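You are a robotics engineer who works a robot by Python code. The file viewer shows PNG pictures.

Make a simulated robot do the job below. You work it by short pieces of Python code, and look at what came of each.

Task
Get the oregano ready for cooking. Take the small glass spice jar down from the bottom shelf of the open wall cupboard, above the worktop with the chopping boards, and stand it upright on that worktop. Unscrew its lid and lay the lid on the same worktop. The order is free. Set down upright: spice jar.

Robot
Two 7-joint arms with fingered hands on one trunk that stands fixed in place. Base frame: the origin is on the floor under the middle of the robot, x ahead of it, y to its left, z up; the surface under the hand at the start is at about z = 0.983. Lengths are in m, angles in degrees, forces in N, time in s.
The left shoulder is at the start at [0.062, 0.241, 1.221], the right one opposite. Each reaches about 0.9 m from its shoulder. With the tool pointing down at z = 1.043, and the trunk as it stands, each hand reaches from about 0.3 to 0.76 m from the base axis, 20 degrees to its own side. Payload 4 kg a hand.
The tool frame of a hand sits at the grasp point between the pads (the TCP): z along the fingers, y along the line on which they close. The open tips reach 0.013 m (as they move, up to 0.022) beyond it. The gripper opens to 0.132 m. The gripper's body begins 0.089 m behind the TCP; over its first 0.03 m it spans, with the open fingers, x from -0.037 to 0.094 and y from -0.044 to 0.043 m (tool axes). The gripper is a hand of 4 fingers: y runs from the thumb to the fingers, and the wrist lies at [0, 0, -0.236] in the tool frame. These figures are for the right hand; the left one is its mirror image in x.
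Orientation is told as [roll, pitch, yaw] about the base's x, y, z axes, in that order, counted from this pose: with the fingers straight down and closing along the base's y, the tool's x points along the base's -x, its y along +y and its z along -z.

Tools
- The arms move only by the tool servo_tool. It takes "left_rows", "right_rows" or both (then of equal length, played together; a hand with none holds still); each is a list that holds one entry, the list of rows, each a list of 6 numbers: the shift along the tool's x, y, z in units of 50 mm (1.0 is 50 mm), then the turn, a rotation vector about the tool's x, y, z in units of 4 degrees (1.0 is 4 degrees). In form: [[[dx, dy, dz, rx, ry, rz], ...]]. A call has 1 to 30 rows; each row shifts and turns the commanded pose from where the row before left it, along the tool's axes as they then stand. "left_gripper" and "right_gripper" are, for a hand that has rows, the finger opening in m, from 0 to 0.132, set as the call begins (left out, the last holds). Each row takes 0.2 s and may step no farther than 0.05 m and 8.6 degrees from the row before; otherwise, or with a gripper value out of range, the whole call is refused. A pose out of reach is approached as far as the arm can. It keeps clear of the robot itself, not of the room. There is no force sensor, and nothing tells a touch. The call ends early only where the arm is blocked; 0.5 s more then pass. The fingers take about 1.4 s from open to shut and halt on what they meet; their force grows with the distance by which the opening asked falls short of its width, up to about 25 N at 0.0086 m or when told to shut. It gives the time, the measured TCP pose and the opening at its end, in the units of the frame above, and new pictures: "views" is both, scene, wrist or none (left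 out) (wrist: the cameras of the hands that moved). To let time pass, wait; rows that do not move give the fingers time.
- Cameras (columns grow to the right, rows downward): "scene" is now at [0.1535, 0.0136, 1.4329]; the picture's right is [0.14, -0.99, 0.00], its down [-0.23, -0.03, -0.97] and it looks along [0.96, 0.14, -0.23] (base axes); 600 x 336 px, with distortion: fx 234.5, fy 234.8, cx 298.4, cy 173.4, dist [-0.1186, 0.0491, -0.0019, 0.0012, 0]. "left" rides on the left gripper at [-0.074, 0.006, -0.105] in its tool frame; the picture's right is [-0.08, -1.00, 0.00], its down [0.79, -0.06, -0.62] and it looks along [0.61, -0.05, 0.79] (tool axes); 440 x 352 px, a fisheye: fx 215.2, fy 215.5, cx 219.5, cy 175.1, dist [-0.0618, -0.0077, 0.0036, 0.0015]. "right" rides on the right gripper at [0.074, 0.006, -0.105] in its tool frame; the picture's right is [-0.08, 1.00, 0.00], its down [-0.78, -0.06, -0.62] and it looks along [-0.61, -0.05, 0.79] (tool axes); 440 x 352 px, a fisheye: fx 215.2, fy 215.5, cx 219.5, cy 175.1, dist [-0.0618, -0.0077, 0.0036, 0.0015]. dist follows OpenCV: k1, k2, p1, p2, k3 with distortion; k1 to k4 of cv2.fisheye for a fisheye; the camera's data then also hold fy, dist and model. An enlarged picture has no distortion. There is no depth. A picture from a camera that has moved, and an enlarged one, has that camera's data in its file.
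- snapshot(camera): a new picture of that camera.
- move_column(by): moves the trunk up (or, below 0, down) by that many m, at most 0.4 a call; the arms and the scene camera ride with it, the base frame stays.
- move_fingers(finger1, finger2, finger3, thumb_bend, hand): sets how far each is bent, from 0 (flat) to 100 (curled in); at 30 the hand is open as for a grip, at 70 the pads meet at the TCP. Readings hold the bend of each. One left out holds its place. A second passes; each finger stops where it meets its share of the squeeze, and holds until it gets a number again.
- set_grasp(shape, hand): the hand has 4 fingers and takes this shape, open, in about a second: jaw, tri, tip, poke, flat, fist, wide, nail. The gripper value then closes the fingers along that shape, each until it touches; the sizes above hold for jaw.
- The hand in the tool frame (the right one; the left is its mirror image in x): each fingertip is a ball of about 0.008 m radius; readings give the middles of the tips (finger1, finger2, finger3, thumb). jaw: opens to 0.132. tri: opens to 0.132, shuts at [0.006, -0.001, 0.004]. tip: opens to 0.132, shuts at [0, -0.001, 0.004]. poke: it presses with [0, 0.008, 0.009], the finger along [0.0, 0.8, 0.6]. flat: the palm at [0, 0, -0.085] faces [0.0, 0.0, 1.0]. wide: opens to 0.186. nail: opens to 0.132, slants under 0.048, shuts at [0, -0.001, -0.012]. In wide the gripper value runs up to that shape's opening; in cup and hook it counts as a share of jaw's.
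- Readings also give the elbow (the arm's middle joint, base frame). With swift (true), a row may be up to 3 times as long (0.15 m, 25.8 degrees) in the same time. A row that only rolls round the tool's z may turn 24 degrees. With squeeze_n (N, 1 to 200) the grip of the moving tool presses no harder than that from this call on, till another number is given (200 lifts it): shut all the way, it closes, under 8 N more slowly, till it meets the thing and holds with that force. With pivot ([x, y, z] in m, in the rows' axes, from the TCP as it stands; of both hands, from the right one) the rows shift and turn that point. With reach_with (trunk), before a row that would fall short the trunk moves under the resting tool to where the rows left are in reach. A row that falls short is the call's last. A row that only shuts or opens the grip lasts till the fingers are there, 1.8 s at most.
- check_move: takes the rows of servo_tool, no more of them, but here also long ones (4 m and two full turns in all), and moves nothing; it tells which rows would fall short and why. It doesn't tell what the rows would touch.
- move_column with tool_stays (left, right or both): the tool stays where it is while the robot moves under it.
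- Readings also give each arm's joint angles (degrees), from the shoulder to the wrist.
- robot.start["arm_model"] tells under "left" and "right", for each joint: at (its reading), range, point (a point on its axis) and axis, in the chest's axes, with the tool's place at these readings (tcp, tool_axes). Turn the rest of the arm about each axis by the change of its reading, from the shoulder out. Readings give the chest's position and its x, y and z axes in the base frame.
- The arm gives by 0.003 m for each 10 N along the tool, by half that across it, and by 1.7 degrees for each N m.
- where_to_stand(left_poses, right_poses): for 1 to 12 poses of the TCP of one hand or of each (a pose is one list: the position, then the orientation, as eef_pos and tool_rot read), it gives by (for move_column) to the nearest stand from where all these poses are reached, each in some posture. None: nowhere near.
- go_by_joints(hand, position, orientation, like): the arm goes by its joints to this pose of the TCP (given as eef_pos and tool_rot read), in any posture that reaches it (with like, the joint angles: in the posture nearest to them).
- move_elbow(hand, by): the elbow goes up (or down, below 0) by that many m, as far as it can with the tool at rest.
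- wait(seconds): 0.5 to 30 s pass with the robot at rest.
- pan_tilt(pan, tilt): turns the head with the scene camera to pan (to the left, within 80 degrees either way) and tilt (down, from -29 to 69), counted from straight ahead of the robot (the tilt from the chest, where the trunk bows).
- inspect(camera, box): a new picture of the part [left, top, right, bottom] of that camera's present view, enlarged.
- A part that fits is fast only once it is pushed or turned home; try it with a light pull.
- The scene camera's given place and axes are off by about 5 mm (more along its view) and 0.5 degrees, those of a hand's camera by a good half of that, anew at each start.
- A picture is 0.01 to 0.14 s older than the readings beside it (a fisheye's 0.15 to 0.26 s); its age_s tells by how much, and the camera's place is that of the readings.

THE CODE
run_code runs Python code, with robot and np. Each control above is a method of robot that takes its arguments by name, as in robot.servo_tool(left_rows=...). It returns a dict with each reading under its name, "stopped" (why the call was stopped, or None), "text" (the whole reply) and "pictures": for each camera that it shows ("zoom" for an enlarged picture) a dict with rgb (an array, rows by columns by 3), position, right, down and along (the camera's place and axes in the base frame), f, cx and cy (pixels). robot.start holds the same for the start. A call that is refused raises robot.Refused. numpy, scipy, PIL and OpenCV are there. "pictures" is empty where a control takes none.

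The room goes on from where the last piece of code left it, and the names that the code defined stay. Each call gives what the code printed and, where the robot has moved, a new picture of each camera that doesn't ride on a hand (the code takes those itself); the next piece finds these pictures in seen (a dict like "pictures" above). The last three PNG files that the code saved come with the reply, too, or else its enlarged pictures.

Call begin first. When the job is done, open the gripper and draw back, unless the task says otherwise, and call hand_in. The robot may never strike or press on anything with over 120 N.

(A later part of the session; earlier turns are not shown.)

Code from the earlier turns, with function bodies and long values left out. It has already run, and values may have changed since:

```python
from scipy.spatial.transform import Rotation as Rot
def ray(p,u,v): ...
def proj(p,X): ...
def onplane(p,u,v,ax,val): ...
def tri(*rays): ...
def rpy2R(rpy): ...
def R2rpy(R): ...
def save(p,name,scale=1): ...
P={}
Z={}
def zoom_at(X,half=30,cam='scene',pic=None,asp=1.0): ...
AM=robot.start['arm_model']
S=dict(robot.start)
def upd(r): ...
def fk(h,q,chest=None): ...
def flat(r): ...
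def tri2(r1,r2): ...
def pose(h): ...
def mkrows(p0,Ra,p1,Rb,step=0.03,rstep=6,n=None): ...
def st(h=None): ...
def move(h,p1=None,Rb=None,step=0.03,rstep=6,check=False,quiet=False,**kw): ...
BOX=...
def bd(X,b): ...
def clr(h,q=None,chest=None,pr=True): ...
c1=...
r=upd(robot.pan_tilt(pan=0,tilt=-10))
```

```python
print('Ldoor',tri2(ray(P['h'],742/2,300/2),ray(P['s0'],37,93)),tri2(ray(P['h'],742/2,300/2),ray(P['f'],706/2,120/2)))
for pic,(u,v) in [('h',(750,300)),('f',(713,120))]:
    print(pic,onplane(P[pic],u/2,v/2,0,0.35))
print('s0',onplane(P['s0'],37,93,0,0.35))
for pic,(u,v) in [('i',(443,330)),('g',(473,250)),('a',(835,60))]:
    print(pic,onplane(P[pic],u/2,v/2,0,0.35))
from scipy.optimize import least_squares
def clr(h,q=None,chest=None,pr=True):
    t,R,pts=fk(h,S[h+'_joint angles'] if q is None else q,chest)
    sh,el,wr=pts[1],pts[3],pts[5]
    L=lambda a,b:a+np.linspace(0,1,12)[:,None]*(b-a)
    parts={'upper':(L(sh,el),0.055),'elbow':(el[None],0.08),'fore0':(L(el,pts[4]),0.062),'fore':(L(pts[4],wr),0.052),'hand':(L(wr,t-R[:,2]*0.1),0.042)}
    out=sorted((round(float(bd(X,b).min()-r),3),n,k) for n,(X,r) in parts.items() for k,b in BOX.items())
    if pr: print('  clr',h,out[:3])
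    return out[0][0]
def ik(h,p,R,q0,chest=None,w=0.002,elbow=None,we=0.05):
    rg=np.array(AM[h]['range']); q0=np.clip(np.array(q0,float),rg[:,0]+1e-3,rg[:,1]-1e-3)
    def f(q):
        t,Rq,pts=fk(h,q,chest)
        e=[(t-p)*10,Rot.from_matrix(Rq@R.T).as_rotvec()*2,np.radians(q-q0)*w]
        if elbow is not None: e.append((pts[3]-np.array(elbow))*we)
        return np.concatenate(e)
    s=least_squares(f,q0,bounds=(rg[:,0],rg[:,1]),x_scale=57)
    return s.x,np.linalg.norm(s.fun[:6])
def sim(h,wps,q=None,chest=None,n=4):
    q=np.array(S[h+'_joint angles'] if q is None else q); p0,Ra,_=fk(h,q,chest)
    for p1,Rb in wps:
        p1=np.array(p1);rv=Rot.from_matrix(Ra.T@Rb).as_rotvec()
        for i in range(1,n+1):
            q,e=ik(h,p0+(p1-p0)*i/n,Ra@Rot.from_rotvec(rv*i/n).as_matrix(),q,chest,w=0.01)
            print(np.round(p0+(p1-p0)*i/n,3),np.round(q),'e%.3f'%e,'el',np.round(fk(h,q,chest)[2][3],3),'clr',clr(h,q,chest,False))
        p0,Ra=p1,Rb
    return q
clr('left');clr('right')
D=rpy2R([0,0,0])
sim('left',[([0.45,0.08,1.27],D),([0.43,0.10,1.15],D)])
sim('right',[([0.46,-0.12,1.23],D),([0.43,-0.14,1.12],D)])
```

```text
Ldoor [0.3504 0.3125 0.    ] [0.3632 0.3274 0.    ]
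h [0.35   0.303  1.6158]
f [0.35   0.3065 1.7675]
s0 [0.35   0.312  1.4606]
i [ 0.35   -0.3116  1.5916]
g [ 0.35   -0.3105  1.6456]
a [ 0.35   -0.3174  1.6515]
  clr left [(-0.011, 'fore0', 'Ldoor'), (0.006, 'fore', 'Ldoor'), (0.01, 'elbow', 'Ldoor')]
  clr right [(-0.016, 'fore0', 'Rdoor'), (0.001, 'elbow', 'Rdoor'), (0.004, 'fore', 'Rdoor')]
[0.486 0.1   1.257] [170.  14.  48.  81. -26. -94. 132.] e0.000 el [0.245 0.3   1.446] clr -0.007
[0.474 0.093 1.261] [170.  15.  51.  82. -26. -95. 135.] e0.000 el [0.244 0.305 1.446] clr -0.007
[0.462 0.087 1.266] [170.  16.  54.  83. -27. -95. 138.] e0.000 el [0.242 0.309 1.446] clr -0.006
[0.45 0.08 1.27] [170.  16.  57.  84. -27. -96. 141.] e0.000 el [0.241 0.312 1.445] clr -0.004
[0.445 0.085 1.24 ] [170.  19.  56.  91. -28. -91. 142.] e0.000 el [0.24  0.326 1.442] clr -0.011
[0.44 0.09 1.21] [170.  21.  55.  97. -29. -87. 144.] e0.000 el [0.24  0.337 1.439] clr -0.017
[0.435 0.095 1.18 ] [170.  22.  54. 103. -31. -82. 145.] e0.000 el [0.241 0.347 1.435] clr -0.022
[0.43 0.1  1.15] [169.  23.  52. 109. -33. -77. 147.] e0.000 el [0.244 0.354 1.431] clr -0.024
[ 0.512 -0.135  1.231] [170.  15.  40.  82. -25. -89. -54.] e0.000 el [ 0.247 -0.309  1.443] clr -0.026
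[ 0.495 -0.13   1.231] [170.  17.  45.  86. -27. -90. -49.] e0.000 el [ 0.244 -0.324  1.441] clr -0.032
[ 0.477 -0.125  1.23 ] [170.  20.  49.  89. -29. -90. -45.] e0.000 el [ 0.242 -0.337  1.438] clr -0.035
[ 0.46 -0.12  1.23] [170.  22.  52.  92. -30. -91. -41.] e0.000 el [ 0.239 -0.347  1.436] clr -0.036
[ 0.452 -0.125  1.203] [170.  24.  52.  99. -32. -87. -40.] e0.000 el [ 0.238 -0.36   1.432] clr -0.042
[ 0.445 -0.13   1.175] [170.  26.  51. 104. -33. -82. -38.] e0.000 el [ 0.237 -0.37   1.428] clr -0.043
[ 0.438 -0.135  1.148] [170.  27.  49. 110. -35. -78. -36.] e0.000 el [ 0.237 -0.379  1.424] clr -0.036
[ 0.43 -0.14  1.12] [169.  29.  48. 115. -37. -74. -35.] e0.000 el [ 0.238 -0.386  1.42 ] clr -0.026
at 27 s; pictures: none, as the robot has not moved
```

```python
def chest_at(z):
    a=np.interp(z,[1.1416,1.2218,1.34],[np.arcsin(0.201),np.arcsin(0.048),0.0]); x=np.interp(z,[1.1416,1.2218,1.34],[0.083,0.0422,0.03])
    return np.array([x,0,z]),Rot.from_rotvec([0,a,0]).as_matrix()
for h in ['left','right']:
    q=np.array(S[h+'_joint angles']);p,R=pose(h)
    for z in [1.142,1.16,1.18,1.2,1.22,1.26,1.3,1.335]:
        ch=chest_at(z);q,e=ik(h,p,R,q,ch,w=0.01)
        print(h,z,np.round(q),'e%.3f'%e,np.round(fk(h,q,ch)[2][3],3),clr(h,q,ch,False))
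```

```text
left 1.142 [169.  13.  46.  80. -26. -93. 130.] e0.000 [0.249 0.298 1.444] -0.011
left 1.16 [166.  13.  45.  81. -26. -91. 130.] e0.000 [0.247 0.298 1.46 ] -0.01
left 1.18 [163.  13.  44.  83. -27. -88. 130.] e0.000 [0.245 0.297 1.476] -0.008
left 1.2 [159.  13.  43.  84. -28. -85. 129.] e0.000 [0.244 0.296 1.493] -0.007
left 1.22 [155.  12.  42.  85. -28. -82. 129.] e0.000 [0.243 0.294 1.508] -0.005
left 1.26 [152.  12.  40.  89. -30. -76. 130.] e0.000 [0.249 0.295 1.542] -0.008
left 1.3 [148.  12.  39.  93. -31. -70. 131.] e0.000 [0.257 0.294 1.573] -0.011
left 1.335 [145.  11.  37.  95. -33. -65. 132.] e0.000 [0.265 0.291 1.6  ] -0.013
right 1.142 [170.  12.  35.  79. -22. -89. -59.] e0.000 [ 0.25  -0.294  1.445] -0.018
right 1.16 [167.  12.  34.  81. -22. -86. -59.] e0.000 [ 0.249 -0.293  1.46 ] -0.017
right 1.18 [163.  11.  33.  82. -23. -83. -59.] e0.000 [ 0.248 -0.292  1.476] -0.016
right 1.2 [159.  11.  33.  82. -23. -80. -59.] e0.000 [ 0.248 -0.29   1.491] -0.015
right 1.22 [154.  10.  32.  83. -24. -78. -60.] e0.000 [ 0.249 -0.287  1.505] -0.013
right 1.26 [151.  10.  31.  86. -25. -72. -59.] e0.000 [ 0.255 -0.288  1.538] -0.016
right 1.3 [147.  10.  29.  89. -26. -66. -58.] e0.000 [ 0.265 -0.286  1.569] -0.018
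right 1.335 [144.   9.  28.  91. -27. -61. -57.] e0.000 [ 0.274 -0.283  1.594] -0.02
at 27 s; pictures: none, as the robot has not moved
```

```python
BOX['Ldoor']=([0.335,0.30,1.445],[0.66,0.36,2.4]); BOX['Rdoor']=([0.335,-0.37,1.445],[0.66,-0.31,2.4])
BOX['Rwall']=([0.38,-1.3,0],[1.0,-0.355,2.4])
BOX['boards']=([0.83,-0.13,0.98],[1.0,0.33,1.36]); BOX['veg']=([0.60,0.17,0.98],[0.9,0.46,1.09]); BOX['hob']=([0.36,0.45,0],[1.0,1.3,1.03])
def chest_now(): return np.array(S['chest position']),np.array(S['chest axes']).T
def spheres(h,q,chest=None,op=0.075):
    t,R,pts=fk(h,q,chest); sh,el,wr=pts[1],pts[3],pts[5]
    L=lambda a,b,n:a+np.linspace(0,1,n)[:,None]*(b-a)
    sx=1 if h=='right' else -1
    hand=np.array([[0,0,-0.115],[0.07*sx,0,-0.11],[0,op,0],[0,-op,0],[0,0.05,-0.05],[0,-0.05,-0.05]])
    X=np.vstack([L(sh,el,6)[2:],el[None],L(el,pts[4],4)[1:],L(pts[4],wr,6)[1:],L(wr,t-R[:,2]*0.14,3)[1:],t+hand@R.T])
    r=np.array([0.055]*4+[0.08]+[0.062]*3+[0.052]*5+[0.042]*2+[0.047,0.03,0.033,0.015,0.035,0.02])
    return X,r
def sbd(X,b):
    lo,hi=np.array(b[0]),np.array(b[1]); d=np.maximum(lo-X,X-hi)
    return np.linalg.norm(np.maximum(d,0),axis=-1)+np.minimum(d.max(-1),0)
def dists(h,q,chest=None,other=None):
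    chest=chest or chest_now(); cp,C=chest
    X,r=spheres(h,q,chest)
    env=np.min([sbd(X,b) for b in BOX.values()],0)-r
    head=np.linalg.norm(X-(cp+C@np.array([0.028,0,0.217])),axis=1)-r-0.115
    tor=np.min([np.linalg.norm(X-(cp+C@np.array([0.0,0,z])),axis=1) for z in (0,-0.1,-0.2,-0.3)],0)-r-0.16
    tor[:4]=1
    out=[env,np.minimum(head,tor)]
    if other is not None:
        Y,s=other; out.append((np.linalg.norm(X[:,None]-Y[None],axis=2)-s[None]).min(1)-r)
    return np.array(out)
def oth(h,chest=None):
    o='left' if h=='right' else 'right'; return spheres(o,S[o+'_joint angles'],chest)
def plan(h,q0,q1,N=8,chest=None,other=None,mg=0.045):
    rg=np.array(AM[h]['range']);q0=np.array(q0,float);q1=np.array(q1,float)
    Q=q0+np.linspace(0,1,N+2)[1:-1,None]*(q1-q0)
    lo=np.tile(rg[:,0]+1,N);hi=np.tile(rg[:,1]-1,N)
    def f(x):
        Q=np.vstack([q0,x.reshape(N,7),q1]); e=[np.radians(np.diff(Q,axis=0)).ravel()*0.06]
        for q in Q[1:-1]: e.append(np.maximum(0,mg-dists(h,q,chest,other)).ravel())
        return np.concatenate(e)
    from scipy.sparse import lil_matrix
    m=len(f(Q.ravel())); nd=(m-7*(N+1))//N; J=lil_matrix((m,7*N))
    for i in range(N):
        for j in range(7): J[7*i+j,7*i+j]=1;J[7*(i+1)+j,7*i+j]=1
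        J[7*(N+1)+i*nd:7*(N+1)+(i+1)*nd,7*i:7*i+7]=1
    s=least_squares(f,np.clip(Q.ravel(),lo+1e-3,hi-1e-3),bounds=(lo,hi),jac_sparsity=J,x_scale=57,max_nfev=60)
    Q=np.vstack([q0,s.x.reshape(N,7),q1]); show(h,Q,chest,other); return Q
def show(h,Q,chest=None,other=None):
    for i,q in enumerate(Q):
        t,R,pts=fk(h,q,chest)
        mid=[dists(h,Q[i-1]+(q-Q[i-1])*a,chest,other)[0].min() for a in (0.25,0.5,0.75)] if i else []
        print(np.round(q),'tcp',np.round(t,3),'el',np.round(pts[3],3),'wr',np.round(pts[5],3),np.round(dists(h,q,chest,other).min(1),3),np.round(mid,3))
def side(h,yaw,tilt):
    z=np.array([np.cos(np.radians(yaw))*np.cos(np.radians(tilt)),np.sin(np.radians(yaw))*np.cos(np.radians(tilt)),-np.sin(np.radians(tilt))])
    y=np.array([-np.sin(np.radians(yaw)),np.cos(np.radians(yaw)),0])*(1 if h=='left' else -1)
    return np.stack([np.cross(y,z),y,z],1)
import time;t0=time.time()
qL,e=ik('left',np.array([0.60,0.10,1.2]),side('left',-15,12),[60,60,40,110,0,-40,90],elbow=[0.2,0.5,1.05],we=1);print(qL,e,fk('left',qL)[2][3])
QL=plan('left',S['left_joint angles'],qL,other=oth('left'))
print(time.time()-t0)
```

```text
[ 93.4447  42.6209 122.413  135.7561  30.8241  84.6493 -24.5169] 0.030056801325715057 [0.3712 0.4542 1.1168]
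[169.  13.  46.  80. -26. -94. 130.] tcp [0.498 0.106 1.253] el [0.25  0.298 1.444] wr [0.497 0.103 1.489] [-0.013  0.109  0.055] []
[169.   5.  54.  79. -24. -89. 115.] tcp [0.472 0.004 1.248] el [0.251 0.243 1.449] wr [0.458 0.004 1.483] [0.022 0.077 0.036] [0.001 0.009 0.015]
[142.  30.  64.  94. -16. -71.  97.] tcp [0.474 0.014 1.145] el [0.346 0.391 1.33 ] wr [0.553 0.15  1.321] [0.039 0.163 0.044] [-0.023 -0.03  -0.002]
[140.  35.  79. 109.  -8. -53.  78.] tcp [ 0.373 -0.06   1.219] el [0.339 0.413 1.32 ] wr [0.463 0.121 1.341] [0.045 0.063 0.043] [0.043 0.045 0.045]
[134.  37.  88. 116.  -1. -32.  61.] tcp [ 0.364 -0.103  1.278] el [0.35  0.423 1.293] wr [0.431 0.117 1.33 ] [0.067 0.046 0.043] [0.051 0.056 0.062]
[126.  44.  94. 111.   4.  -6.  43.] tcp [ 0.528 -0.045  1.378] el [0.343 0.459 1.251] wr [0.472 0.18  1.334] [0.076 0.184 0.044] [0.075 0.082 0.084]
[120.  44. 103. 119.  10.  15.  26.] tcp [ 0.533 -0.036  1.402] el [0.353 0.458 1.23 ] wr [0.435 0.166 1.326] [0.049 0.162 0.044] [0.067 0.059 0.053]
[111.  44. 109. 123.  17.  39.   9.] tcp [0.591 0.009 1.366] el [0.363 0.458 1.194] wr [0.425 0.164 1.3  ] [0.07  0.155 0.045] [0.047 0.05  0.058]
[102.  43. 116. 129.  24.  62.  -8.] tcp [0.615 0.053 1.29 ] el [0.371 0.455 1.156] wr [0.405 0.161 1.272] [0.046 0.143 0.046] [0.075 0.065 0.056]
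[ 93.  43. 122. 136.  31.  85. -25.] tcp [0.6   0.102 1.199] el [0.371 0.454 1.117] wr [0.377 0.164 1.247] [0.007 0.129 0.063] [0.036 0.026 0.017]
0.8044283390045166
at 27 s; pictures: none, as the robot has not moved
```

```python
def gj(h,q,quiet=False):
    t,R,_=fk(h,q)
    r=upd(robot.go_by_joints(hand=h,position=[float(x) for x in t],orientation=[float(x) for x in R2rpy(R)],like=[float(x) for x in q]))
    if not quiet:
        st(h); print('   dq',np.round(np.array(S[h+'_joint angles'])-q,1),'d',np.round(dists(h,S[h+'_joint angles'],None,oth(h)).min(1),3))
    return r
qa=np.array([168.5,1.9,38,58,-13,-104,118.])
show('left',np.array([S['left_joint angles'],qa]),other=oth('left'))
qb=np.array([168.5,1,26,62,-13,-97,-68.])
show('right',np.array([S['right_joint angles'],qb]),other=oth('right'))
```

```text
[169.  13.  46.  80. -26. -94. 130.] tcp [0.498 0.106 1.253] el [0.25  0.298 1.444] wr [0.497 0.103 1.489] [-0.013  0.109  0.055] []
[ 168.    2.   38.   58.  -13. -104.  118.] tcp [0.513 0.074 1.314] el [0.258 0.233 1.445] wr [0.519 0.084 1.55 ] [0.022 0.072 0.048] [-0.004  0.007  0.013]
[170.  11.  35.  79. -21. -89. -59.] tcp [ 0.53  -0.14   1.232] el [ 0.25  -0.291  1.445] wr [ 0.529 -0.139  1.468] [-0.01   0.105  0.055] []
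[168.   1.  26.  62. -13. -97. -68.] tcp [ 0.555 -0.129  1.277] el [ 0.261 -0.235  1.443] wr [ 0.55  -0.121  1.513] [0.025 0.073 0.058] [0.    0.011 0.018]
at 27 s; pictures: none, as the robot has not moved
```

```python
gj('left',qa)
if not S['stopped']: gj('right',qb)
print(S['chest position'],S['chest axes'])
```

```text
left pos [0.5137, 0.0758, 1.3143] rot [-2.3, 1.3, -3.9] open 0.1319 elbow [0.2672, 0.2444, 1.4382] q [166.8, 3.8, 43.3, 57.7, -17.4, -105.0, 121.1]
   dq [-1.7  1.9  5.3 -0.3 -4.4 -1.   3.1] d [0.008 0.079 0.048]
right pos [0.5554, -0.1283, 1.2754] rot [-2.0, -1.1, 0.1] open 0.1317 elbow [0.2679, -0.2337, 1.4383] q [168.6, 1.1, 26.1, 61.8, -13.1, -97.2, -67.8]
   dq [ 0.1  0.1  0.1 -0.2 -0.1 -0.2  0.2] d [0.024 0.073 0.037]
[0.0837, 0.0005, 1.1397] [[0.9788, 0.0, -0.2047], [0.0, 1.0, -0.0002], [0.2047, 0.0002, 0.9788]]
at 30 s; pictures: scene
```

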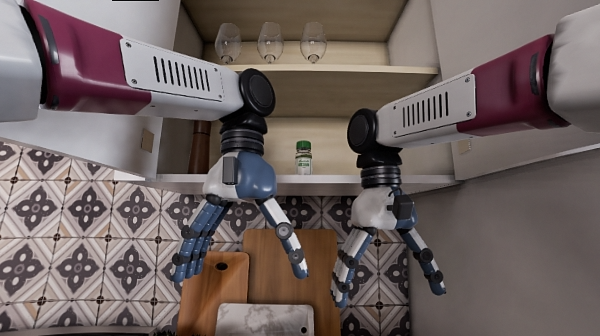

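```python
def plan2(h,Qi,chest=None,other=None,mg=0.045,free_end=False):
    rg=np.array(AM[h]['range']);Qi=np.array(Qi,float);q0=Qi[0];q1=Qi[-1];Q=Qi[1:-1];N=len(Q)
    lo=np.tile(rg[:,0]+1,N);hi=np.tile(rg[:,1]-1,N)
    def f(x):
        Q=np.vstack([q0,x.reshape(N,7),q1]); e=[]
        for a,b in zip(Q[:-1],Q[1:]):
            e.append(np.radians(b-a)*0.05)
            for w in (0.33,0.67,1.0): e.append(np.maximum(0,mg-dists(h,a+(b-a)*w,chest,other)).ravel())
        return np.concatenate(e)
    from scipy.sparse import lil_matrix
    m=len(f(Q.ravel())); nd=m//(N+1); J=lil_matrix((m,7*N))
    for i in range(N): J[i*nd:(i+2)*nd,7*i:7*i+7]=1
    s=least_squares(f,np.clip(Q.ravel(),lo+1e-3,hi-1e-3),bounds=(lo,hi),jac_sparsity=J,x_scale=57,max_nfev=80)
    Q=np.vstack([q0,s.x.reshape(N,7),q1]); show(h,Q,chest,other); return Q
qL,e=ik('left',np.array([0.68,0.05,1.24]),side('left',-25,12),[60,60,40,110,0,-40,90],elbow=[0.3,0.5,1.1],we=0.3);print(qL,e,fk('left',qL)[2][3])
qL2,e=ik('left',np.array([0.68,0.05,1.24]),side('left',-25,12),[100,50,90,100,-120,-60,120],elbow=[0.3,0.5,1.1],we=0.3);print(qL2,e,fk('left',qL2)[2][3])
q0=np.array(S['left_joint angles'])
Qi=[q0,[160,-3,30,55,-13,-100,110],[145,-3,30,50,-13,-90,110],[135,20,55,70,-20,-70,100],[120,40,80,90,-10,-10,50],qL]
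QL=plan2('left',Qi,other=oth('left'))
```

```text
[103.7085  37.1811 115.2212 114.4542  40.09    64.4872 -33.1534] 0.0016571298423196758 [0.3928 0.4272 1.158 ]
[ 103.6087   37.1589  115.3365  114.4785 -139.9348  -64.5386  146.7871] 0.0016520453282379338 [0.3929 0.4271 1.1576]
[ 167.    4.   43.   58.  -17. -105.  121.] tcp [0.514 0.075 1.314] el [0.267 0.244 1.439] wr [0.519 0.085 1.55 ] [0.008 0.078 0.037] []
[169.  -7.  23.  74. -18. -90.  84.] tcp [0.55  0.127 1.199] el [0.26  0.186 1.437] wr [0.55  0.055 1.424] [0.05  0.036 0.063] [0.019 0.031 0.044]
[148.  -4.  29.  69.  -5. -48.  54.] tcp [ 0.688 -0.024  1.071] el [0.357 0.202 1.365] wr [0.628 0.054 1.286] [0.045 0.08  0.045] [0.042 0.036 0.038]
[132.  13.  55.  84.  11. -10.  25.] tcp [ 0.685 -0.141  1.101] el [0.406 0.292 1.291] wr [0.597 0.056 1.197] [0.045 0.138 0.054] [0.043 0.046 0.05 ]
[111.  27.  82. 101.  27.  27.  -3.] tcp [ 0.702 -0.085  1.104] el [0.419 0.372 1.184] wr [0.542 0.08  1.158] [0.044 0.188 0.064] [0.045 0.044 0.043]
[104.  37. 115. 114.  40.  64. -33.] tcp [0.68 0.05 1.24] el [0.393 0.427 1.158] wr [0.471 0.148 1.289] [0.05  0.185 0.047] [0.047 0.055 0.059]
at 30 s; pictures: none, as the robot has not moved
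```

```python
BOX['tmp']=([0.3,-0.4,0.9],[1.0,-0.075,1.44]); BOX['tmp2']=([0.42,-0.4,0.9],[1.0,0.5,1.06])
Qi=[q0,[165,-5,25,60,-13,-90,100],[150,-5,25,55,-5,-65,90],[138,10,45,65,5,-30,60],[125,28,75,85,20,10,20],[113,35,95,100,30,40,-10],qL]
QL=plan2('left',Qi,other=oth('left'))
del BOX['tmp'],BOX['tmp2']
show('left',QL,other=oth('left'))
```

```text
[ 167.    4.   43.   58.  -17. -105.  121.] tcp [0.514 0.075 1.314] el [0.267 0.244 1.439] wr [0.519 0.085 1.55 ] [0.008 0.078 0.037] []
[164.  -9.  25.  73. -26. -96.  90.] tcp [0.547 0.142 1.173] el [0.286 0.175 1.42 ] wr [0.569 0.034 1.382] [0.052 0.035 0.039] [0.017 0.028 0.04 ]
[144.   1.  40.  55. -26. -71.  63.] tcp [0.697 0.032 1.124] el [0.372 0.226 1.35 ] wr [0.651 0.073 1.353] [0.037 0.099 0.083] [0.041 0.034 0.034]
[137.  28.  63.  72. -12. -51.  35.] tcp [0.68  0.012 1.205] el [0.37  0.378 1.305] wr [0.638 0.208 1.329] [0.044 0.163 0.046] [0.028 0.033 0.042]
[123.  44.  73.  95.   3. -17.  11.] tcp [0.684 0.024 1.19 ] el [0.357 0.458 1.225] wr [0.586 0.237 1.216] [0.045 0.205 0.062] [0.044 0.044 0.044]
[117.  47.  94. 108.  21.  23. -11.] tcp [0.698 0.057 1.298] el [0.352 0.471 1.203] wr [0.518 0.207 1.268] [0.052 0.213 0.061] [0.042 0.041 0.045]
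[104.  37. 115. 114.  40.  64. -33.] tcp [0.68 0.05 1.24] el [0.393 0.427 1.158] wr [0.471 0.148 1.289] [0.022 0.185 0.047] [0.051 0.046 0.037]
[ 167.    4.   43.   58.  -17. -105.  121.] tcp [0.514 0.075 1.314] el [0.267 0.244 1.439] wr [0.519 0.085 1.55 ] [0.008 0.078 0.037] []
[164.  -9.  25.  73. -26. -96.  90.] tcp [0.547 0.142 1.173] el [0.286 0.175 1.42 ] wr [0.569 0.034 1.382] [0.052 0.035 0.039] [0.017 0.028 0.04 ]
[144.   1.  40.  55. -26. -71.  63.] tcp [0.697 0.032 1.124] el [0.372 0.226 1.35 ] wr [0.651 0.073 1.353] [0.037 0.099 0.083] [0.041 0.034 0.034]
[137.  28.  63.  72. -12. -51.  35.] tcp [0.68  0.012 1.205] el [0.37  0.378 1.305] wr [0.638 0.208 1.329] [0.044 0.163 0.046] [0.028 0.033 0.042]
[123.  44.  73.  95.   3. -17.  11.] tcp [0.684 0.024 1.19 ] el [0.357 0.458 1.225] wr [0.586 0.237 1.216] [0.045 0.205 0.062] [0.044 0.044 0.044]
[117.  47.  94. 108.  21.  23. -11.] tcp [0.698 0.057 1.298] el [0.352 0.471 1.203] wr [0.518 0.207 1.268] [0.052 0.213 0.061] [0.042 0.041 0.045]
[104.  37. 115. 114.  40.  64. -33.] tcp [0.68 0.05 1.24] el [0.393 0.427 1.158] wr [0.471 0.148 1.289] [0.05  0.185 0.047] [0.054 0.06  0.062]
at 30 s; pictures: none, as the robot has not moved
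```

```python
QL=np.array([q0,[163,-7,22,60,-18,-96,100],[143,-4,26,50,-15,-72,80],[128,12,55,58,-12,-45,45],[120,38,78,88,3,-8,11],qL])
show('left',QL,other=oth('left'))
for a,b in zip(QL[:-1],QL[1:]):
    d=np.array([dists('left',a+(b-a)*w,None,oth('left')).min(1) for w in np.linspace(0,1,9)]); print(d.min(0), np.array([fk('left',a+(b-a)*w)[0] for w in np.linspace(0,1,9)]).min(0))
```

```text
[ 167.    4.   43.   58.  -17. -105.  121.] tcp [0.514 0.075 1.314] el [0.267 0.244 1.439] wr [0.519 0.085 1.55 ] [0.008 0.078 0.037] []
[163.  -7.  22.  60. -18. -96. 100.] tcp [0.585 0.128 1.225] el [0.292 0.189 1.419] wr [0.585 0.07  1.454] [0.013 0.048 0.071] [0.014 0.021 0.027]
[143.  -4.  26.  50. -15. -72.  80.] tcp [0.717 0.066 1.102] el [0.378 0.205 1.34 ] wr [0.675 0.091 1.334] [0.009 0.092 0.106] [-0.007 -0.     0.019]
[128.  12.  55.  58. -12. -45.  45.] tcp [ 0.747 -0.047  1.094] el [0.417 0.289 1.27 ] wr [0.689 0.127 1.243] [-0.017  0.142  0.134] [ 0.024  0.01  -0.003]
[120.  38.  78.  88.   3.  -8.  11.] tcp [0.742 0.015 1.22 ] el [0.38 0.43 1.22] wr [0.612 0.212 1.227] [-0.008  0.197  0.089] [-0.018 -0.017 -0.015]
[104.  37. 115. 114.  40.  64. -33.] tcp [0.68 0.05 1.24] el [0.393 0.427 1.158] wr [0.471 0.148 1.289] [0.05  0.185 0.047] [0.    0.018 0.046]
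[0.0084 0.0483 0.0229] [0.5136 0.0754 1.2248]
[-0.0076  0.0483  0.0697] [0.5854 0.0661 1.1022]
[-0.0168  0.0915  0.106 ] [ 0.7166 -0.0472  1.0739]
[-0.0176  0.1424  0.0885] [ 0.7425 -0.0491  1.0937]
[-0.0079  0.1855  0.0471] [0.68   0.008  1.2203]
at 30 s; pictures: none, as the robot has not moved
```

```python
QL=np.array([q0,[164,-9,25,73,-26,-96,90],[144,1,40,55,-26,-71,63],[136,27,63,72,-12,-51,35],[123,44,73,95,3,-17,11],[117,47,94,108,21,23,-11],qL])
upd(robot.pan_tilt(pan=0,tilt=20))
for q in QL[1:3]:
    gj('left',q)
    if S['stopped']: break
```

```text
left pos [0.5469, 0.1419, 1.1771] rot [22.3, 17.4, -24.5] open 0.1319 elbow [0.2867, 0.1776, 1.4229] q [163.5, -8.3, 26.0, 72.9, -26.9, -96.4, 90.8]
   dq [-0.5  0.7  1.  -0.1 -0.9 -0.4  0.8] d [0.05  0.039 0.04 ]
left pos [0.6984, 0.0344, 1.1255] rot [3.9, -14.7, -58.0] open 0.1319 elbow [0.3713, 0.2247, 1.3513] q [144.3, 0.3, 38.3, 54.6, -23.9, -70.9, 62.0]
   dq [ 0.3 -0.7 -1.7 -0.4  2.1  0.1 -1. ] d [0.036 0.098 0.085]
at 34 s; pictures: scene
```

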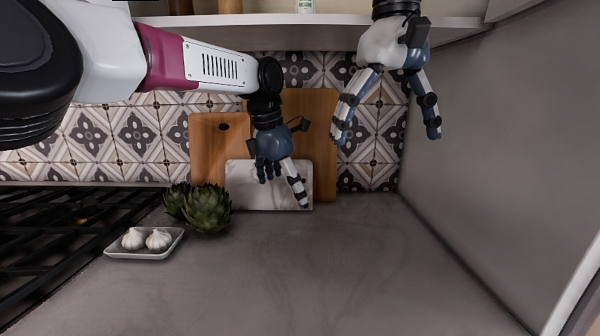

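```python
for q in QL[3:]:
    gj('left',q)
    if S['stopped'] or dists('left',S['left_joint angles'])[0].min()<0.02: break
```

```text
left pos [0.6752, 0.0013, 1.1997] rot [-5.5, -58.0, -72.7] open 0.1319 elbow [0.3722, 0.3694, 1.3096] q [137.4, 26.5, 60.6, 72.1, -9.4, -50.6, 33.5]
   dq [ 1.4 -0.5 -2.4  0.1  2.6  0.4 -1.5] d [0.047 0.16  0.043]
left pos [0.6873, 0.0284, 1.1881] rot [-3.1, -83.4, -62.1] open 0.1319 elbow [0.3562, 0.4574, 1.2246] q [122.6, 43.8, 72.7, 94.6, 3.9, -17.2, 9.9]
   dq [-0.4 -0.2 -0.3 -0.4  0.9 -0.2 -1.1] d [0.043 0.205 0.068]
left pos [0.6963, 0.061, 1.3095] rot [172.2, -81.9, 148.0] open 0.1319 elbow [0.3463, 0.4726, 1.2149] q [119.5, 47.2, 91.5, 108.1, 19.0, 22.4, -7.5]
   dq [ 2.5  0.2 -2.5  0.1 -2.  -0.6  3.5] d [0.053 0.212 0.065]
left pos [0.68, 0.0494, 1.2405] rot [0.3, -77.8, -25.4] open 0.1319 elbow [0.3455, 0.4431, 1.2726] q [130.9, 40.5, 81.7, 114.2, 41.9, 48.7, -12.5]
   dq [ 27.2   3.3 -33.5  -0.3   1.8 -15.8  20.7] d [0.085 0.188 0.047]
at 40 s; pictures: scene
```

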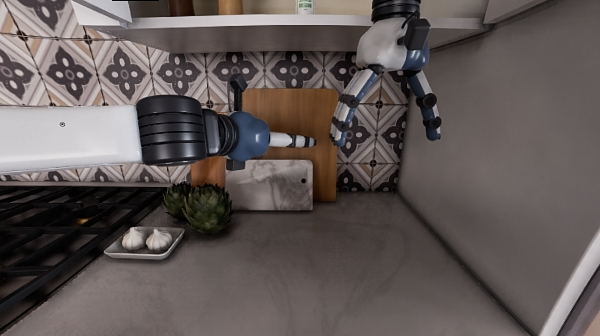

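```python
def dd():
    print('  chest',S['chest position'],np.round(np.degrees(np.arcsin(S['chest axes'][2][0])),1),'travel',S['trunk travel left (down, up)'])
    for h in ['left','right']:
        print('  ',h,S[h+'_eef_pos'],'el',S[h+'_elbow'],'q',S[h+'_joint angles'],'d',np.round(dists(h,S[h+'_joint angles'],None,oth(h)).min(1),3))
    if S['stopped']: print('STOPPED',S['stopped'])
    return min(dists(h,S[h+'_joint angles'])[0].min() for h in ['left','right'])
upd(robot.move_elbow(hand='left',by=-0.08)); dd()
for i in range(3):
    upd(robot.move_column(by=0.03,tool_stays='both'))
    if dd()<0.015 or S['stopped']: break
```

```text
chest [0.0817, -0.0002, 1.1388] 11.9 travel [-0.152, 0.199]
   left [0.68, 0.0495, 1.2409] el [0.3775, 0.4376, 1.1932] q [112.7, 39.7, 104.5, 114.2, 41.9, 59.2, -26.9] d [0.086 0.186 0.047]
   right [0.5569, -0.1282, 1.2749] el [0.2657, -0.2345, 1.4376] q [168.6, 1.1, 26.2, 61.8, -13.2, -97.1, -67.8] d [0.025 0.073 0.047]
  chest [0.0638, -0.0014, 1.1705] 7.6 travel [-0.182, 0.169]
   left [0.6786, 0.0507, 1.2395] el [0.3662, 0.4382, 1.2134] q [105.5, 39.8, 101.7, 113.0, 37.0, 55.6, -25.0] d [0.086 0.213 0.047]
   right [0.5566, -0.1281, 1.2746] el [0.2603, -0.2336, 1.4637] q [161.8, 0.8, 25.2, 63.8, -13.5, -92.6, -68.1] d [0.028 0.078 0.047]
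  chest [0.0521, -0.0004, 1.1975] 4.7 travel [-0.212, 0.139]
   left [0.6802, 0.0504, 1.2396] el [0.3565, 0.4331, 1.2283] q [100.1, 39.7, 99.6, 111.8, 32.9, 52.9, -23.4] d [0.084 0.218 0.048]
   right [0.5568, -0.1283, 1.2745] el [0.2572, -0.2354, 1.487] q [157.0, 0.7, 24.4, 65.8, -13.8, -88.6, -68.2] d [0.03  0.084 0.048]
  chest [0.0411, 0.0005, 1.2299] 2.3 travel [-0.242, 0.109]
   left [0.6801, 0.0501, 1.2393] el [0.3437, 0.435, 1.2439] q [94.6, 39.5, 97.8, 110.9, 27.9, 50.5, -21.1] d [0.085 0.224 0.046]
   right [0.5567, -0.1284, 1.2745] el [0.2547, -0.234, 1.5136] q [152.7, 0.6, 23.6, 68.6, -14.1, -83.9, -68.1] d [0.032 0.09  0.046]
at 45 s; pictures: scene
```

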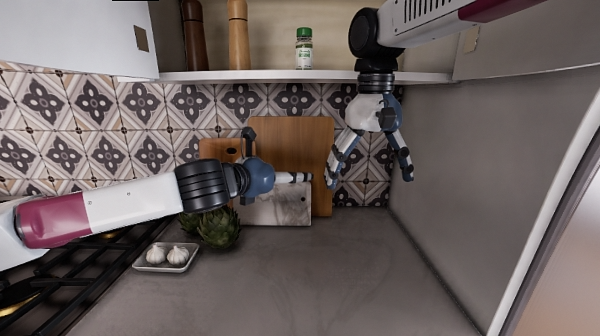

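```python
def sim(h,wps,q=None,chest=None,n=3,other=None):
    q=np.array(S[h+'_joint angles'] if q is None else q); p0,Ra,_=fk(h,q,chest)
    for p1,Rb in wps:
        p1=np.array(p1);rv=Rot.from_matrix(Ra.T@Rb).as_rotvec()
        for i in range(1,3*n+1):
            q,e=ik(h,p0+(p1-p0)*i/n/3,Ra@Rot.from_rotvec(rv*i/n/3).as_matrix(),q,chest,w=0.01)
            if i%3==0: print(np.round(p0+(p1-p0)*i/n/3,3),np.round(q),'e%.3f'%e,'el',np.round(fk(h,q,chest)[2][3],3),'d',np.round(dists(h,q,chest,other).min(1),3))
        p0,Ra=p1,Rb
    return q
qr=sim('right',[([0.54,-0.17,1.2],D),([0.53,-0.19,1.10],D)],other=oth('right'))
GL=side('left',-20,12)
sim('left',[([0.60,0.055,1.25],GL),([0.60,0.055,1.53],GL),([0.784,-0.013,1.51],GL)],other=spheres('right',qr))
```

```text
[ 0.551 -0.142  1.25 ] [153.   3.  23.  75. -15. -79. -68.] e0.000 el [ 0.251 -0.246  1.516] d [0.025 0.097 0.059]
[ 0.546 -0.156  1.225] [154.   5.  22.  81. -16. -75. -69.] e0.000 el [ 0.249 -0.259  1.517] d [0.012 0.104 0.073]
[ 0.54 -0.17  1.2 ] [154.   7.  20.  85. -16. -70. -69.] e0.000 el [ 0.249 -0.272  1.516] d [-0.002  0.11   0.091]
[ 0.537 -0.177  1.167] [153.   8.  19.  90. -18. -65. -69.] e0.000 el [ 0.255 -0.277  1.512] d [-0.007  0.112  0.108]
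[ 0.533 -0.183  1.133] [151.   8.  18.  94. -19. -59. -68.] e0.000 el [ 0.262 -0.28   1.506] d [-0.013  0.115  0.123]
[ 0.53 -0.19  1.1 ] [149.   8.  17.  97. -20. -54. -68.] e0.000 el [ 0.272 -0.283  1.498] d [-0.016  0.118  0.143]
[0.653 0.052 1.245] [ 95.  41.  98. 117.  27.  57. -18.] e0.000 el [0.341 0.442 1.246] d [0.108 0.218 0.131]
[0.627 0.053 1.247] [ 95.  41.  99. 122.  26.  63. -15.] e0.000 el [0.339 0.445 1.248] d [0.116 0.189 0.122]
[0.6   0.055 1.25 ] [ 96.  41.  99. 128.  25.  70. -13.] e0.000 el [0.338 0.446 1.252] d [0.112 0.161 0.116]
[0.6   0.055 1.343] [106.  39. 105. 121.  40.  71. -20.] e0.000 el [0.335 0.436 1.305] d [0.041 0.17  0.113]
[0.6   0.055 1.437] [115.  36. 110. 111.  53.  72. -28.] e0.000 el [0.33  0.418 1.352] d [-0.027  0.168  0.139]
[0.6   0.055 1.53 ] [123.  30. 113.  96.  62.  74. -38.] e0.000 el [0.323 0.389 1.399] d [-0.078  0.176  0.197]
[0.661 0.032 1.523] [121.  24. 111.  84.  59.  67. -43.] e0.000 el [0.343 0.354 1.393] d [-0.054  0.167  0.196]
[0.723 0.01  1.517] [119.  16. 109.  69.  58.  60. -49.] e0.000 el [0.359 0.309 1.389] d [-0.028  0.155  0.211]
[ 0.784 -0.013  1.51 ] [118.   5. 109.  47.  60.  52. -59.] e0.000 el [0.367 0.244 1.387] d [0.    0.136 0.229]
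at 45 s; pictures: none, as the robot has not moved
```

```python
GL=side('left',-15,12)
move('left',[0.60,0.09,1.25],GL,quiet=True); dd()
for p in ([0.56,-0.13,1.22],[0.56,-0.13,1.16],[0.56,-0.13,1.11]):
    move('right',p,D,quiet=True)
    if dd()<0.02 or S['stopped']: break
```

```text
chest [0.0398, -0.0018, 1.2297] 2.2 travel [-0.242, 0.109]
   left [0.603, 0.0892, 1.251] el [0.3257, 0.4635, 1.2536] q [95.7, 44.6, 99.5, 129.3, 24.4, 72.5, -11.9] d [0.114 0.165 0.03 ]
   right [0.5571, -0.1284, 1.2744] el [0.2528, -0.2346, 1.5119] q [152.4, 0.6, 23.5, 68.7, -14.1, -83.7, -68.1] d [0.03  0.091 0.03 ]
  chest [0.0395, -0.0018, 1.2297] 2.2 travel [-0.242, 0.109]
   left [0.6029, 0.0891, 1.2515] el [0.3232, 0.459, 1.2531] q [95.8, 44.5, 99.5, 129.2, 24.5, 72.5, -12.0] d [0.114 0.165 0.035]
   right [0.5587, -0.1297, 1.2205] el [0.2653, -0.2407, 1.5075] q [150.3, 2.2, 23.0, 75.6, -14.3, -75.8, -67.7] d [0.016 0.099 0.035]
at 47 s; pictures: scene
```

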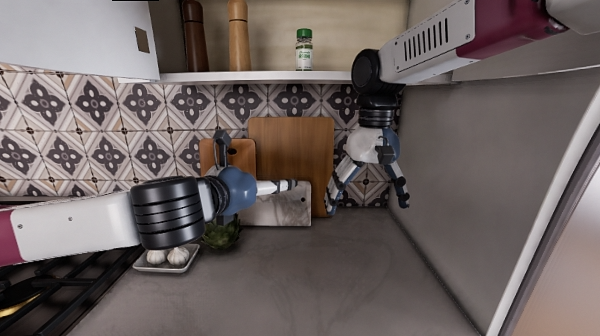

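```python
upd(robot.move_elbow(hand='right',by=0.02)); dd()
```

```text
chest [0.0406, 0.0008, 1.2289] 2.3 travel [-0.242, 0.109]
   left [0.6033, 0.0893, 1.251] el [0.3238, 0.4568, 1.2493] q [95.9, 44.5, 99.6, 129.2, 24.7, 72.6, -12.0] d [0.114 0.165 0.035]
   right [0.559, -0.1318, 1.2198] el [0.2535, -0.2029, 1.5125] q [152.8, -5.1, 12.4, 75.5, -1.9, -74.7, -76.3] d [0.039 0.075 0.035]
at 48 s; pictures: scene
```

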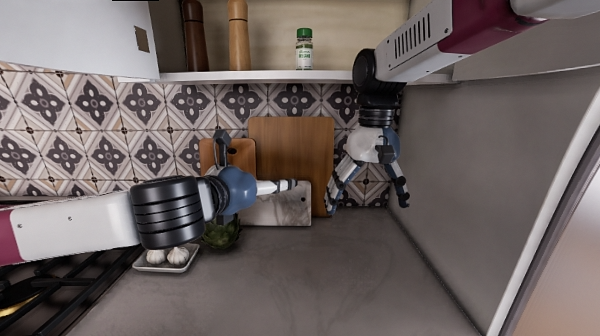

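```python
for p in ([0.55,-0.15,1.17],[0.55,-0.17,1.12]):
    move('right',p,D,quiet=True)
    if dd()<0.02 or S['stopped']: break
upd(robot.move_elbow(hand='left',by=-0.09)); dd()
```

```text
chest [0.0405, 0.0007, 1.229] 2.3 travel [-0.242, 0.109]
   left [0.6031, 0.0892, 1.2513] el [0.3221, 0.4589, 1.2486] q [95.9, 44.5, 99.6, 129.2, 24.7, 72.6, -12.1] d [0.114 0.165 0.074]
   right [0.5519, -0.1488, 1.1696] el [0.2584, -0.2164, 1.508] q [152.0, -3.5, 11.5, 84.1, -3.2, -65.8, -77.0] d [0.043 0.082 0.074]
  chest [0.0405, 0.0008, 1.2285] 2.3 travel [-0.242, 0.109]
   left [0.603, 0.0893, 1.2515] el [0.3221, 0.4589, 1.2486] q [96.0, 44.5, 99.7, 129.2, 24.8, 72.6, -12.1] d [0.114 0.165 0.112]
   right [0.55, -0.1687, 1.1173] el [0.274, -0.2216, 1.4989] q [149.2, -2.3, 9.3, 89.6, -3.3, -57.3, -79.3] d [0.028 0.091 0.112]
  chest [0.0402, 0.0006, 1.2287] 2.3 travel [-0.242, 0.109]
   left [0.602, 0.0902, 1.2515] el [0.3351, 0.4378, 1.1655] q [75.8, 38.7, 122.3, 129.3, 21.9, 79.6, -28.3] d [0.056 0.165 0.113]
   right [0.5494, -0.169, 1.1194] el [0.2737, -0.2228, 1.4996] q [149.2, -2.3, 9.3, 89.7, -3.3, -57.3, -79.2] d [0.028 0.091 0.113]
at 51 s; pictures: scene
```

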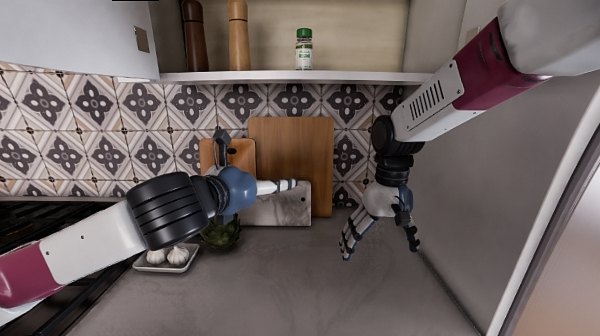

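```python
def grip(h,w,**kw):
    r=upd(robot.servo_tool(**{h+'_rows':[[[0]*6]],h+'_gripper':w},**kw))
    print(h,'open',S[h+'_opening'],'bend',S[h+'_bend'],'tips',S[h+'_fingertips']); return r
for w in (0.09,0.07,0.043):
    r=grip('left',w,views='wrist')
save(r['pictures']['left'],'a.png',2)
grip('left',0.09)
upd(robot.set_grasp(shape='tri',hand='right')); print(S['right_fingertips'],S['right_bend'])
for w in (0.06,0.038):
    r=grip('right',w,views='both')
save(r['pictures']['right'],'b.png',2)
save(zoom_at([0.55,-0.17,1.16],50,pic=r['pictures']['scene'],asp=1.5),'c.png')
sim('left',[([0.60,0.04,1.53],GL),([0.784,-0.013,1.51],GL)],other=oth('left'),n=4)
```

```text
left open 0.0902 bend [43.0, 43.0, 43.0, 42.0] tips [[-0.0236, 0.0522, 0.0051], [0.0, 0.0522, 0.0052], [0.0227, 0.0517, 0.0047], [0.0002, -0.0549, 0.0038]]
left open 0.0685 bend [50.0, 50.0, 50.0, 49.0] tips [[-0.0231, 0.0426, 0.0052], [-0.0001, 0.0424, 0.0049], [0.0227, 0.0423, 0.0046], [-0.0003, -0.0447, 0.0037]]
left open 0.0439 bend [57.0, 57.0, 57.0, 57.0] tips [[-0.0227, 0.0304, 0.0052], [0.0004, 0.0302, 0.0046], [0.0233, 0.0284, 0.005], [-0.0005, -0.0311, 0.0031]]
left open 0.0855 bend [43.0, 43.0, 43.0, 45.0] tips [[-0.0234, 0.0515, 0.0048], [-0.0002, 0.0522, 0.0048], [0.0237, 0.0518, 0.0044], [0.0002, -0.0541, 0.004]]
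[[0.0227, 0.0743, 0.0051], [0.0005, 0.0737, 0.0049], [-0.022, 0.0993, -0.0092], [-0.0001, -0.0769, 0.0041]] [30.0, 30.0, 5.0, 29.0]
right open 0.0611 bend [52.0, 52.0, 1.0, 51.0] tips [[0.0234, 0.0367, 0.0054], [-0.0009, 0.0371, 0.0059], [-0.023, 0.1017, -0.0117], [0.0, -0.0415, 0.0037]]
right open 0.0366 bend [59.0, 59.0, 3.0, 59.0] tips [[0.0226, 0.0262, 0.0047], [0.0, 0.0269, 0.0053], [-0.023, 0.099, -0.0088], [-0.0002, -0.028, 0.0029]]
[0.602 0.078 1.32 ] [ 85.  34. 126. 124.  30.  85. -31.] e0.000 el [0.359 0.412 1.207] d [0.095 0.173 0.114]
[0.601 0.065 1.39 ] [ 94.  29. 128. 117.  37.  88. -35.] e0.000 el [0.373 0.385 1.255] d [0.031 0.159 0.102]
[0.601 0.053 1.46 ] [102.  23. 130. 107.  41.  90. -39.] e0.000 el [0.377 0.356 1.304] d [-0.003  0.16   0.119]
[0.6  0.04 1.53] [111.  18. 132.  94.  45.  91. -43.] e0.000 el [0.37  0.325 1.354] d [-0.019  0.168  0.153]
[0.646 0.027 1.525] [110.  15. 130.  86.  42.  85. -46.] e0.000 el [0.376 0.307 1.349] d [-0.005  0.164  0.158]
[0.692 0.014 1.52 ] [110.  11. 128.  76.  40.  78. -50.] e0.000 el [0.381 0.284 1.348] d [0.011 0.158 0.167]
[0.738 0.    1.515] [110.   6. 127.  63.  39.  70. -54.] e0.000 el [0.382 0.256 1.351] d [0.015 0.148 0.18 ]
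[ 0.784 -0.013  1.51 ] [112.  -0. 127.  46.  40.  61. -60.] e0.000 el [0.377 0.215 1.361] d [0.01  0.133 0.187]
at 64 s; pictures: scene, a.png, b.png, c.png
```

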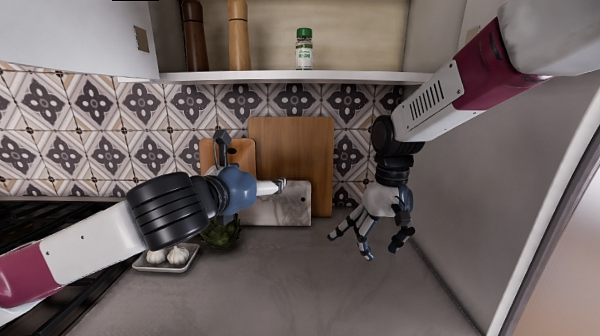

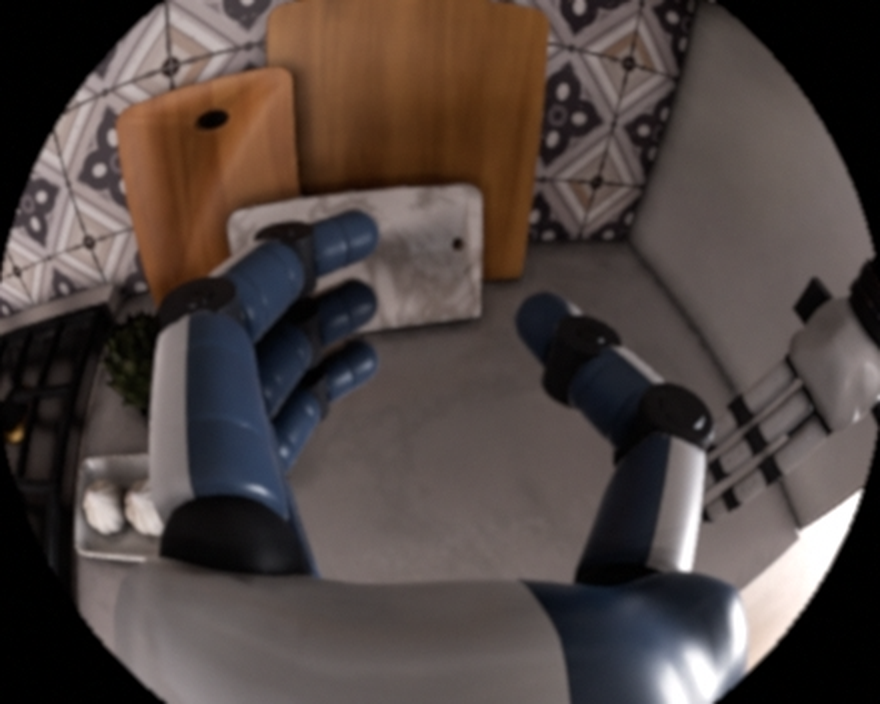

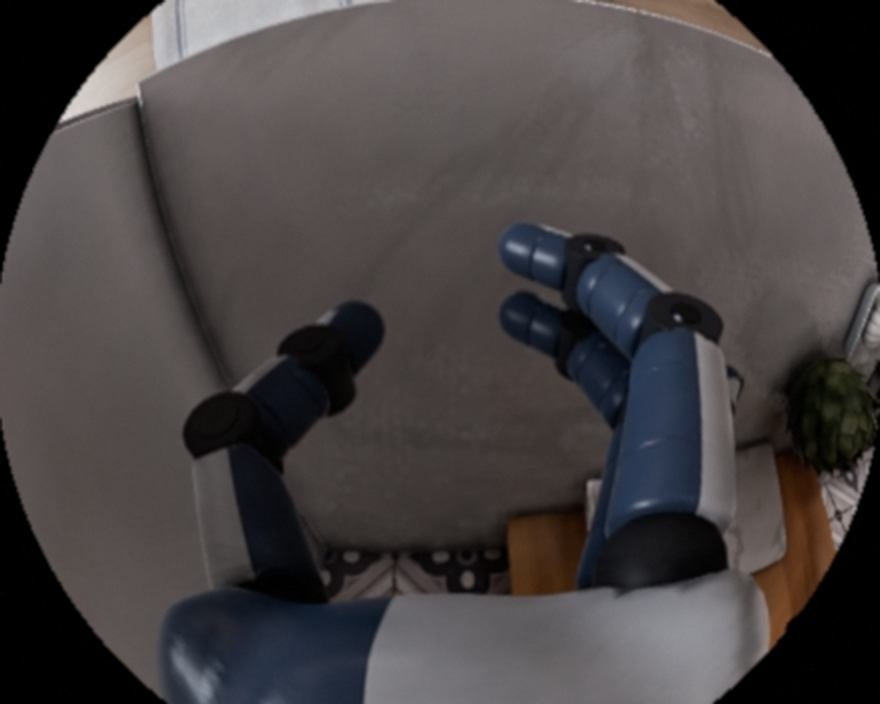

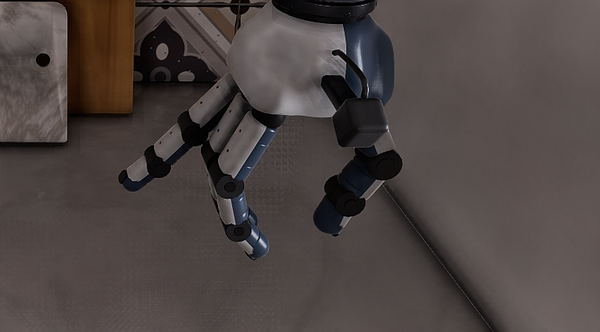

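```python
upd(robot.set_grasp(shape='jaw',hand='right')); grip('right',0.07)
q=np.array(S['left_joint angles'])
for p in ([0.6,0.07,1.32],[0.6,0.05,1.39],[0.6,0.04,1.46],[0.6,0.036,1.53],[0.7,0.01,1.52],[0.784,-0.013,1.51]):
    q,e=ik('left',np.array(p),GL,q,elbow=[0.3,0.25,1.0],we=0.1)
    print(p,np.round(q),'e%.3f'%e,np.round(fk('left',q)[2][3],3),np.round(dists('left',q,None,oth('left')).min(1),3)); clr('left',q)
```

```text
right open 0.0691 bend [49.0, 49.0, 49.0, 48.0] tips [[0.0235, 0.042, 0.0054], [-0.0003, 0.0415, 0.0052], [-0.0234, 0.0416, 0.0047], [-0.0004, -0.0446, 0.0044]]
[0.6, 0.07, 1.32] [ 68.  15. 147. 124.  18.  96. -54.] e0.000 [0.376 0.317 1.112] [0.056 0.168 0.106]
  clr left [(0.056, 'elbow', 'top'), (0.074, 'fore0', 'top'), (0.076, 'elbow', 'hob')]
[0.6, 0.05, 1.39] [ 80.  11. 147. 116.  21. 100. -53.] e0.000 [0.398 0.29  1.178] [0.032 0.152 0.087]
  clr left [(0.107, 'hand', 'shelf'), (0.108, 'fore', 'Ldoor'), (0.116, 'elbow', 'top')]
[0.6, 0.04, 1.46] [ 91.   9. 147. 106.  26. 101. -53.] e0.000 [0.403 0.277 1.246] [-0.002  0.155  0.109]
  clr left [(0.074, 'fore0', 'Ldoor'), (0.077, 'fore', 'Ldoor'), (0.103, 'hand', 'shelf')]
[0.6, 0.036, 1.53] [102.   7. 147.  94.  31. 100. -55.] e0.000 [0.394 0.267 1.311] [0.034 0.162 0.151]
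  clr left [(0.034, 'fore0', 'Ldoor'), (0.044, 'fore', 'Ldoor'), (0.058, 'elbow', 'Ldoor')]
[0.7, 0.01, 1.52] [101.   1. 147.  74.  24.  84. -62.] e0.000 [0.396 0.229 1.306] [0.02  0.152 0.17 ]
  clr left [(0.044, 'hand', 'shelf'), (0.069, 'fore0', 'Ldoor'), (0.076, 'elbow', 'Ldoor')]
[0.784, -0.013, 1.51] [106.  -6. 147.  46.  24.  66. -69.] e0.001 [0.383 0.187 1.335] [0.01  0.131 0.183]
  clr left [(0.022, 'hand', 'shelf'), (0.073, 'fore', 'shelf'), (0.078, 'elbow', 'Ldoor')]
at 67 s; pictures: scene
```

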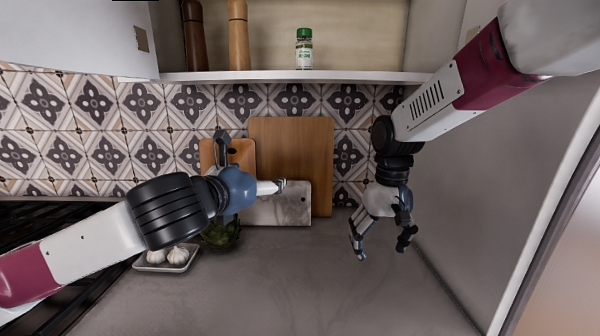

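```python
def dl(h='left'):
    d=dists(h,S[h+'_joint angles'],None,oth(h)).min(1)
    print('  ',h,S[h+'_eef_pos'],'el',S[h+'_elbow'],'q',S[h+'_joint angles'],'d',np.round(d,3),S['stopped'] or '')
    return -1 if S['stopped'] else d[0]
upd(robot.pan_tilt(pan=0,tilt=0))
move('left',[0.58,0.05,1.34],GL,quiet=True); dl()
upd(robot.move_elbow(hand='left',by=-0.09)); dl()
move('left',[0.58,0.02,1.41],GL,quiet=True); dl()
upd(robot.move_elbow(hand='left',by=-0.03)); dl()
sim('left',[([0.58,0.015,1.53],GL),([0.68,0.015,1.53],GL)],other=oth('left'))
```

```text
left [0.5777, 0.0513, 1.3409] el [0.3719, 0.3832, 1.2248] q [87.9, 28.5, 125.7, 124.9, 30.7, 91.6, -29.6] d [0.086 0.14  0.083] 
   left [0.5783, 0.0512, 1.3402] el [0.3859, 0.2994, 1.1387] q [71.7, 12.7, 145.1, 124.8, 17.8, 101.3, -51.3] d [0.076 0.139 0.082] 
   left [0.5817, 0.021, 1.4121] el [0.3987, 0.3096, 1.2475] q [92.1, 15.5, 134.8, 114.0, 30.1, 98.9, -39.3] d [0.028 0.125 0.063] 
   left [0.5813, 0.0213, 1.4119] el [0.4019, 0.281, 1.2191] q [86.3, 9.9, 141.6, 114.2, 23.8, 102.4, -46.9] d [0.028 0.126 0.063] 
[0.58  0.018 1.451] [ 92.   8. 143. 109.  26. 103. -49.] e0.000 el [0.402 0.271 1.252] d [0.017 0.13  0.083]
[0.58  0.016 1.491] [ 97.   6. 145. 103.  28. 103. -51.] e0.000 el [0.399 0.261 1.284] d [0.023 0.139 0.104]
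[0.58  0.015 1.53 ] [102.   4. 146.  96.  29. 103. -53.] e0.000 el [0.392 0.251 1.316] d [0.048 0.153 0.131]
[0.613 0.015 1.53 ] [102.   4. 146.  90.  28.  97. -55.] e0.000 el [0.393 0.25  1.314] d [0.032 0.158 0.142]
[0.647 0.015 1.53 ] [102.   4. 145.  84.  28.  92. -57.] e0.000 el [0.393 0.247 1.313] d [0.03  0.157 0.155]
[0.68  0.015 1.53 ] [102.   3. 145.  77.  27.  86. -60.] e0.000 el [0.393 0.242 1.316] d [0.03  0.155 0.169]
at 73 s; pictures: scene
```

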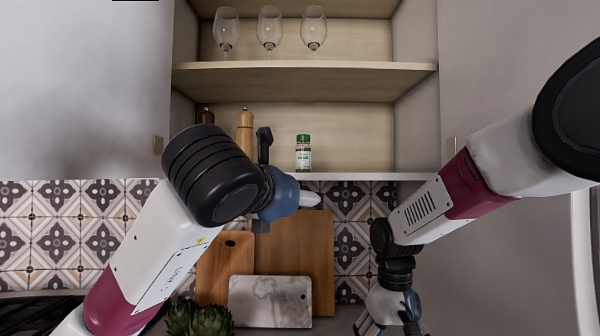

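```python
for p in ([0.578,0.015,1.47],[0.58,0.012,1.535]):
    move('left',p,GL,quiet=True)
    if dl()<0.01: break
r=robot.snapshot(camera='left'); P['l1']=r['pictures']['left']; save(P['l1'],'a.png',2)
J=np.array([0.784,-0.013,1.466])
print(proj(P['l1'],[J,J+[0,0,0.103]])*2)
Z['l1']=zoom_at(J+[0,0,0.05],45,cam='left',pic=P['l1']); save(Z['l1'],'b.png')
print(proj(Z['l1'],[J,J+[0,0,0.103]]))
```

```text
left [0.577, 0.013, 1.4678] el [0.3923, 0.2982, 1.2922] q [99.5, 12.6, 136.7, 106.6, 33.8, 100.0, -41.5] d [0.021 0.127 0.087] 
   left [0.5799, 0.0128, 1.5351] el [0.3676, 0.3095, 1.3721] q [113.3, 15.3, 129.9, 95.1, 45.0, 92.9, -39.9] d [-0.017  0.153  0.133] 
[[399.7392 195.5222]
 [405.4876  71.1533]]
[[239.2937 384.781 ]
 [240.4116 107.1059]]
at 75 s; pictures: scene, a.png, b.png
```

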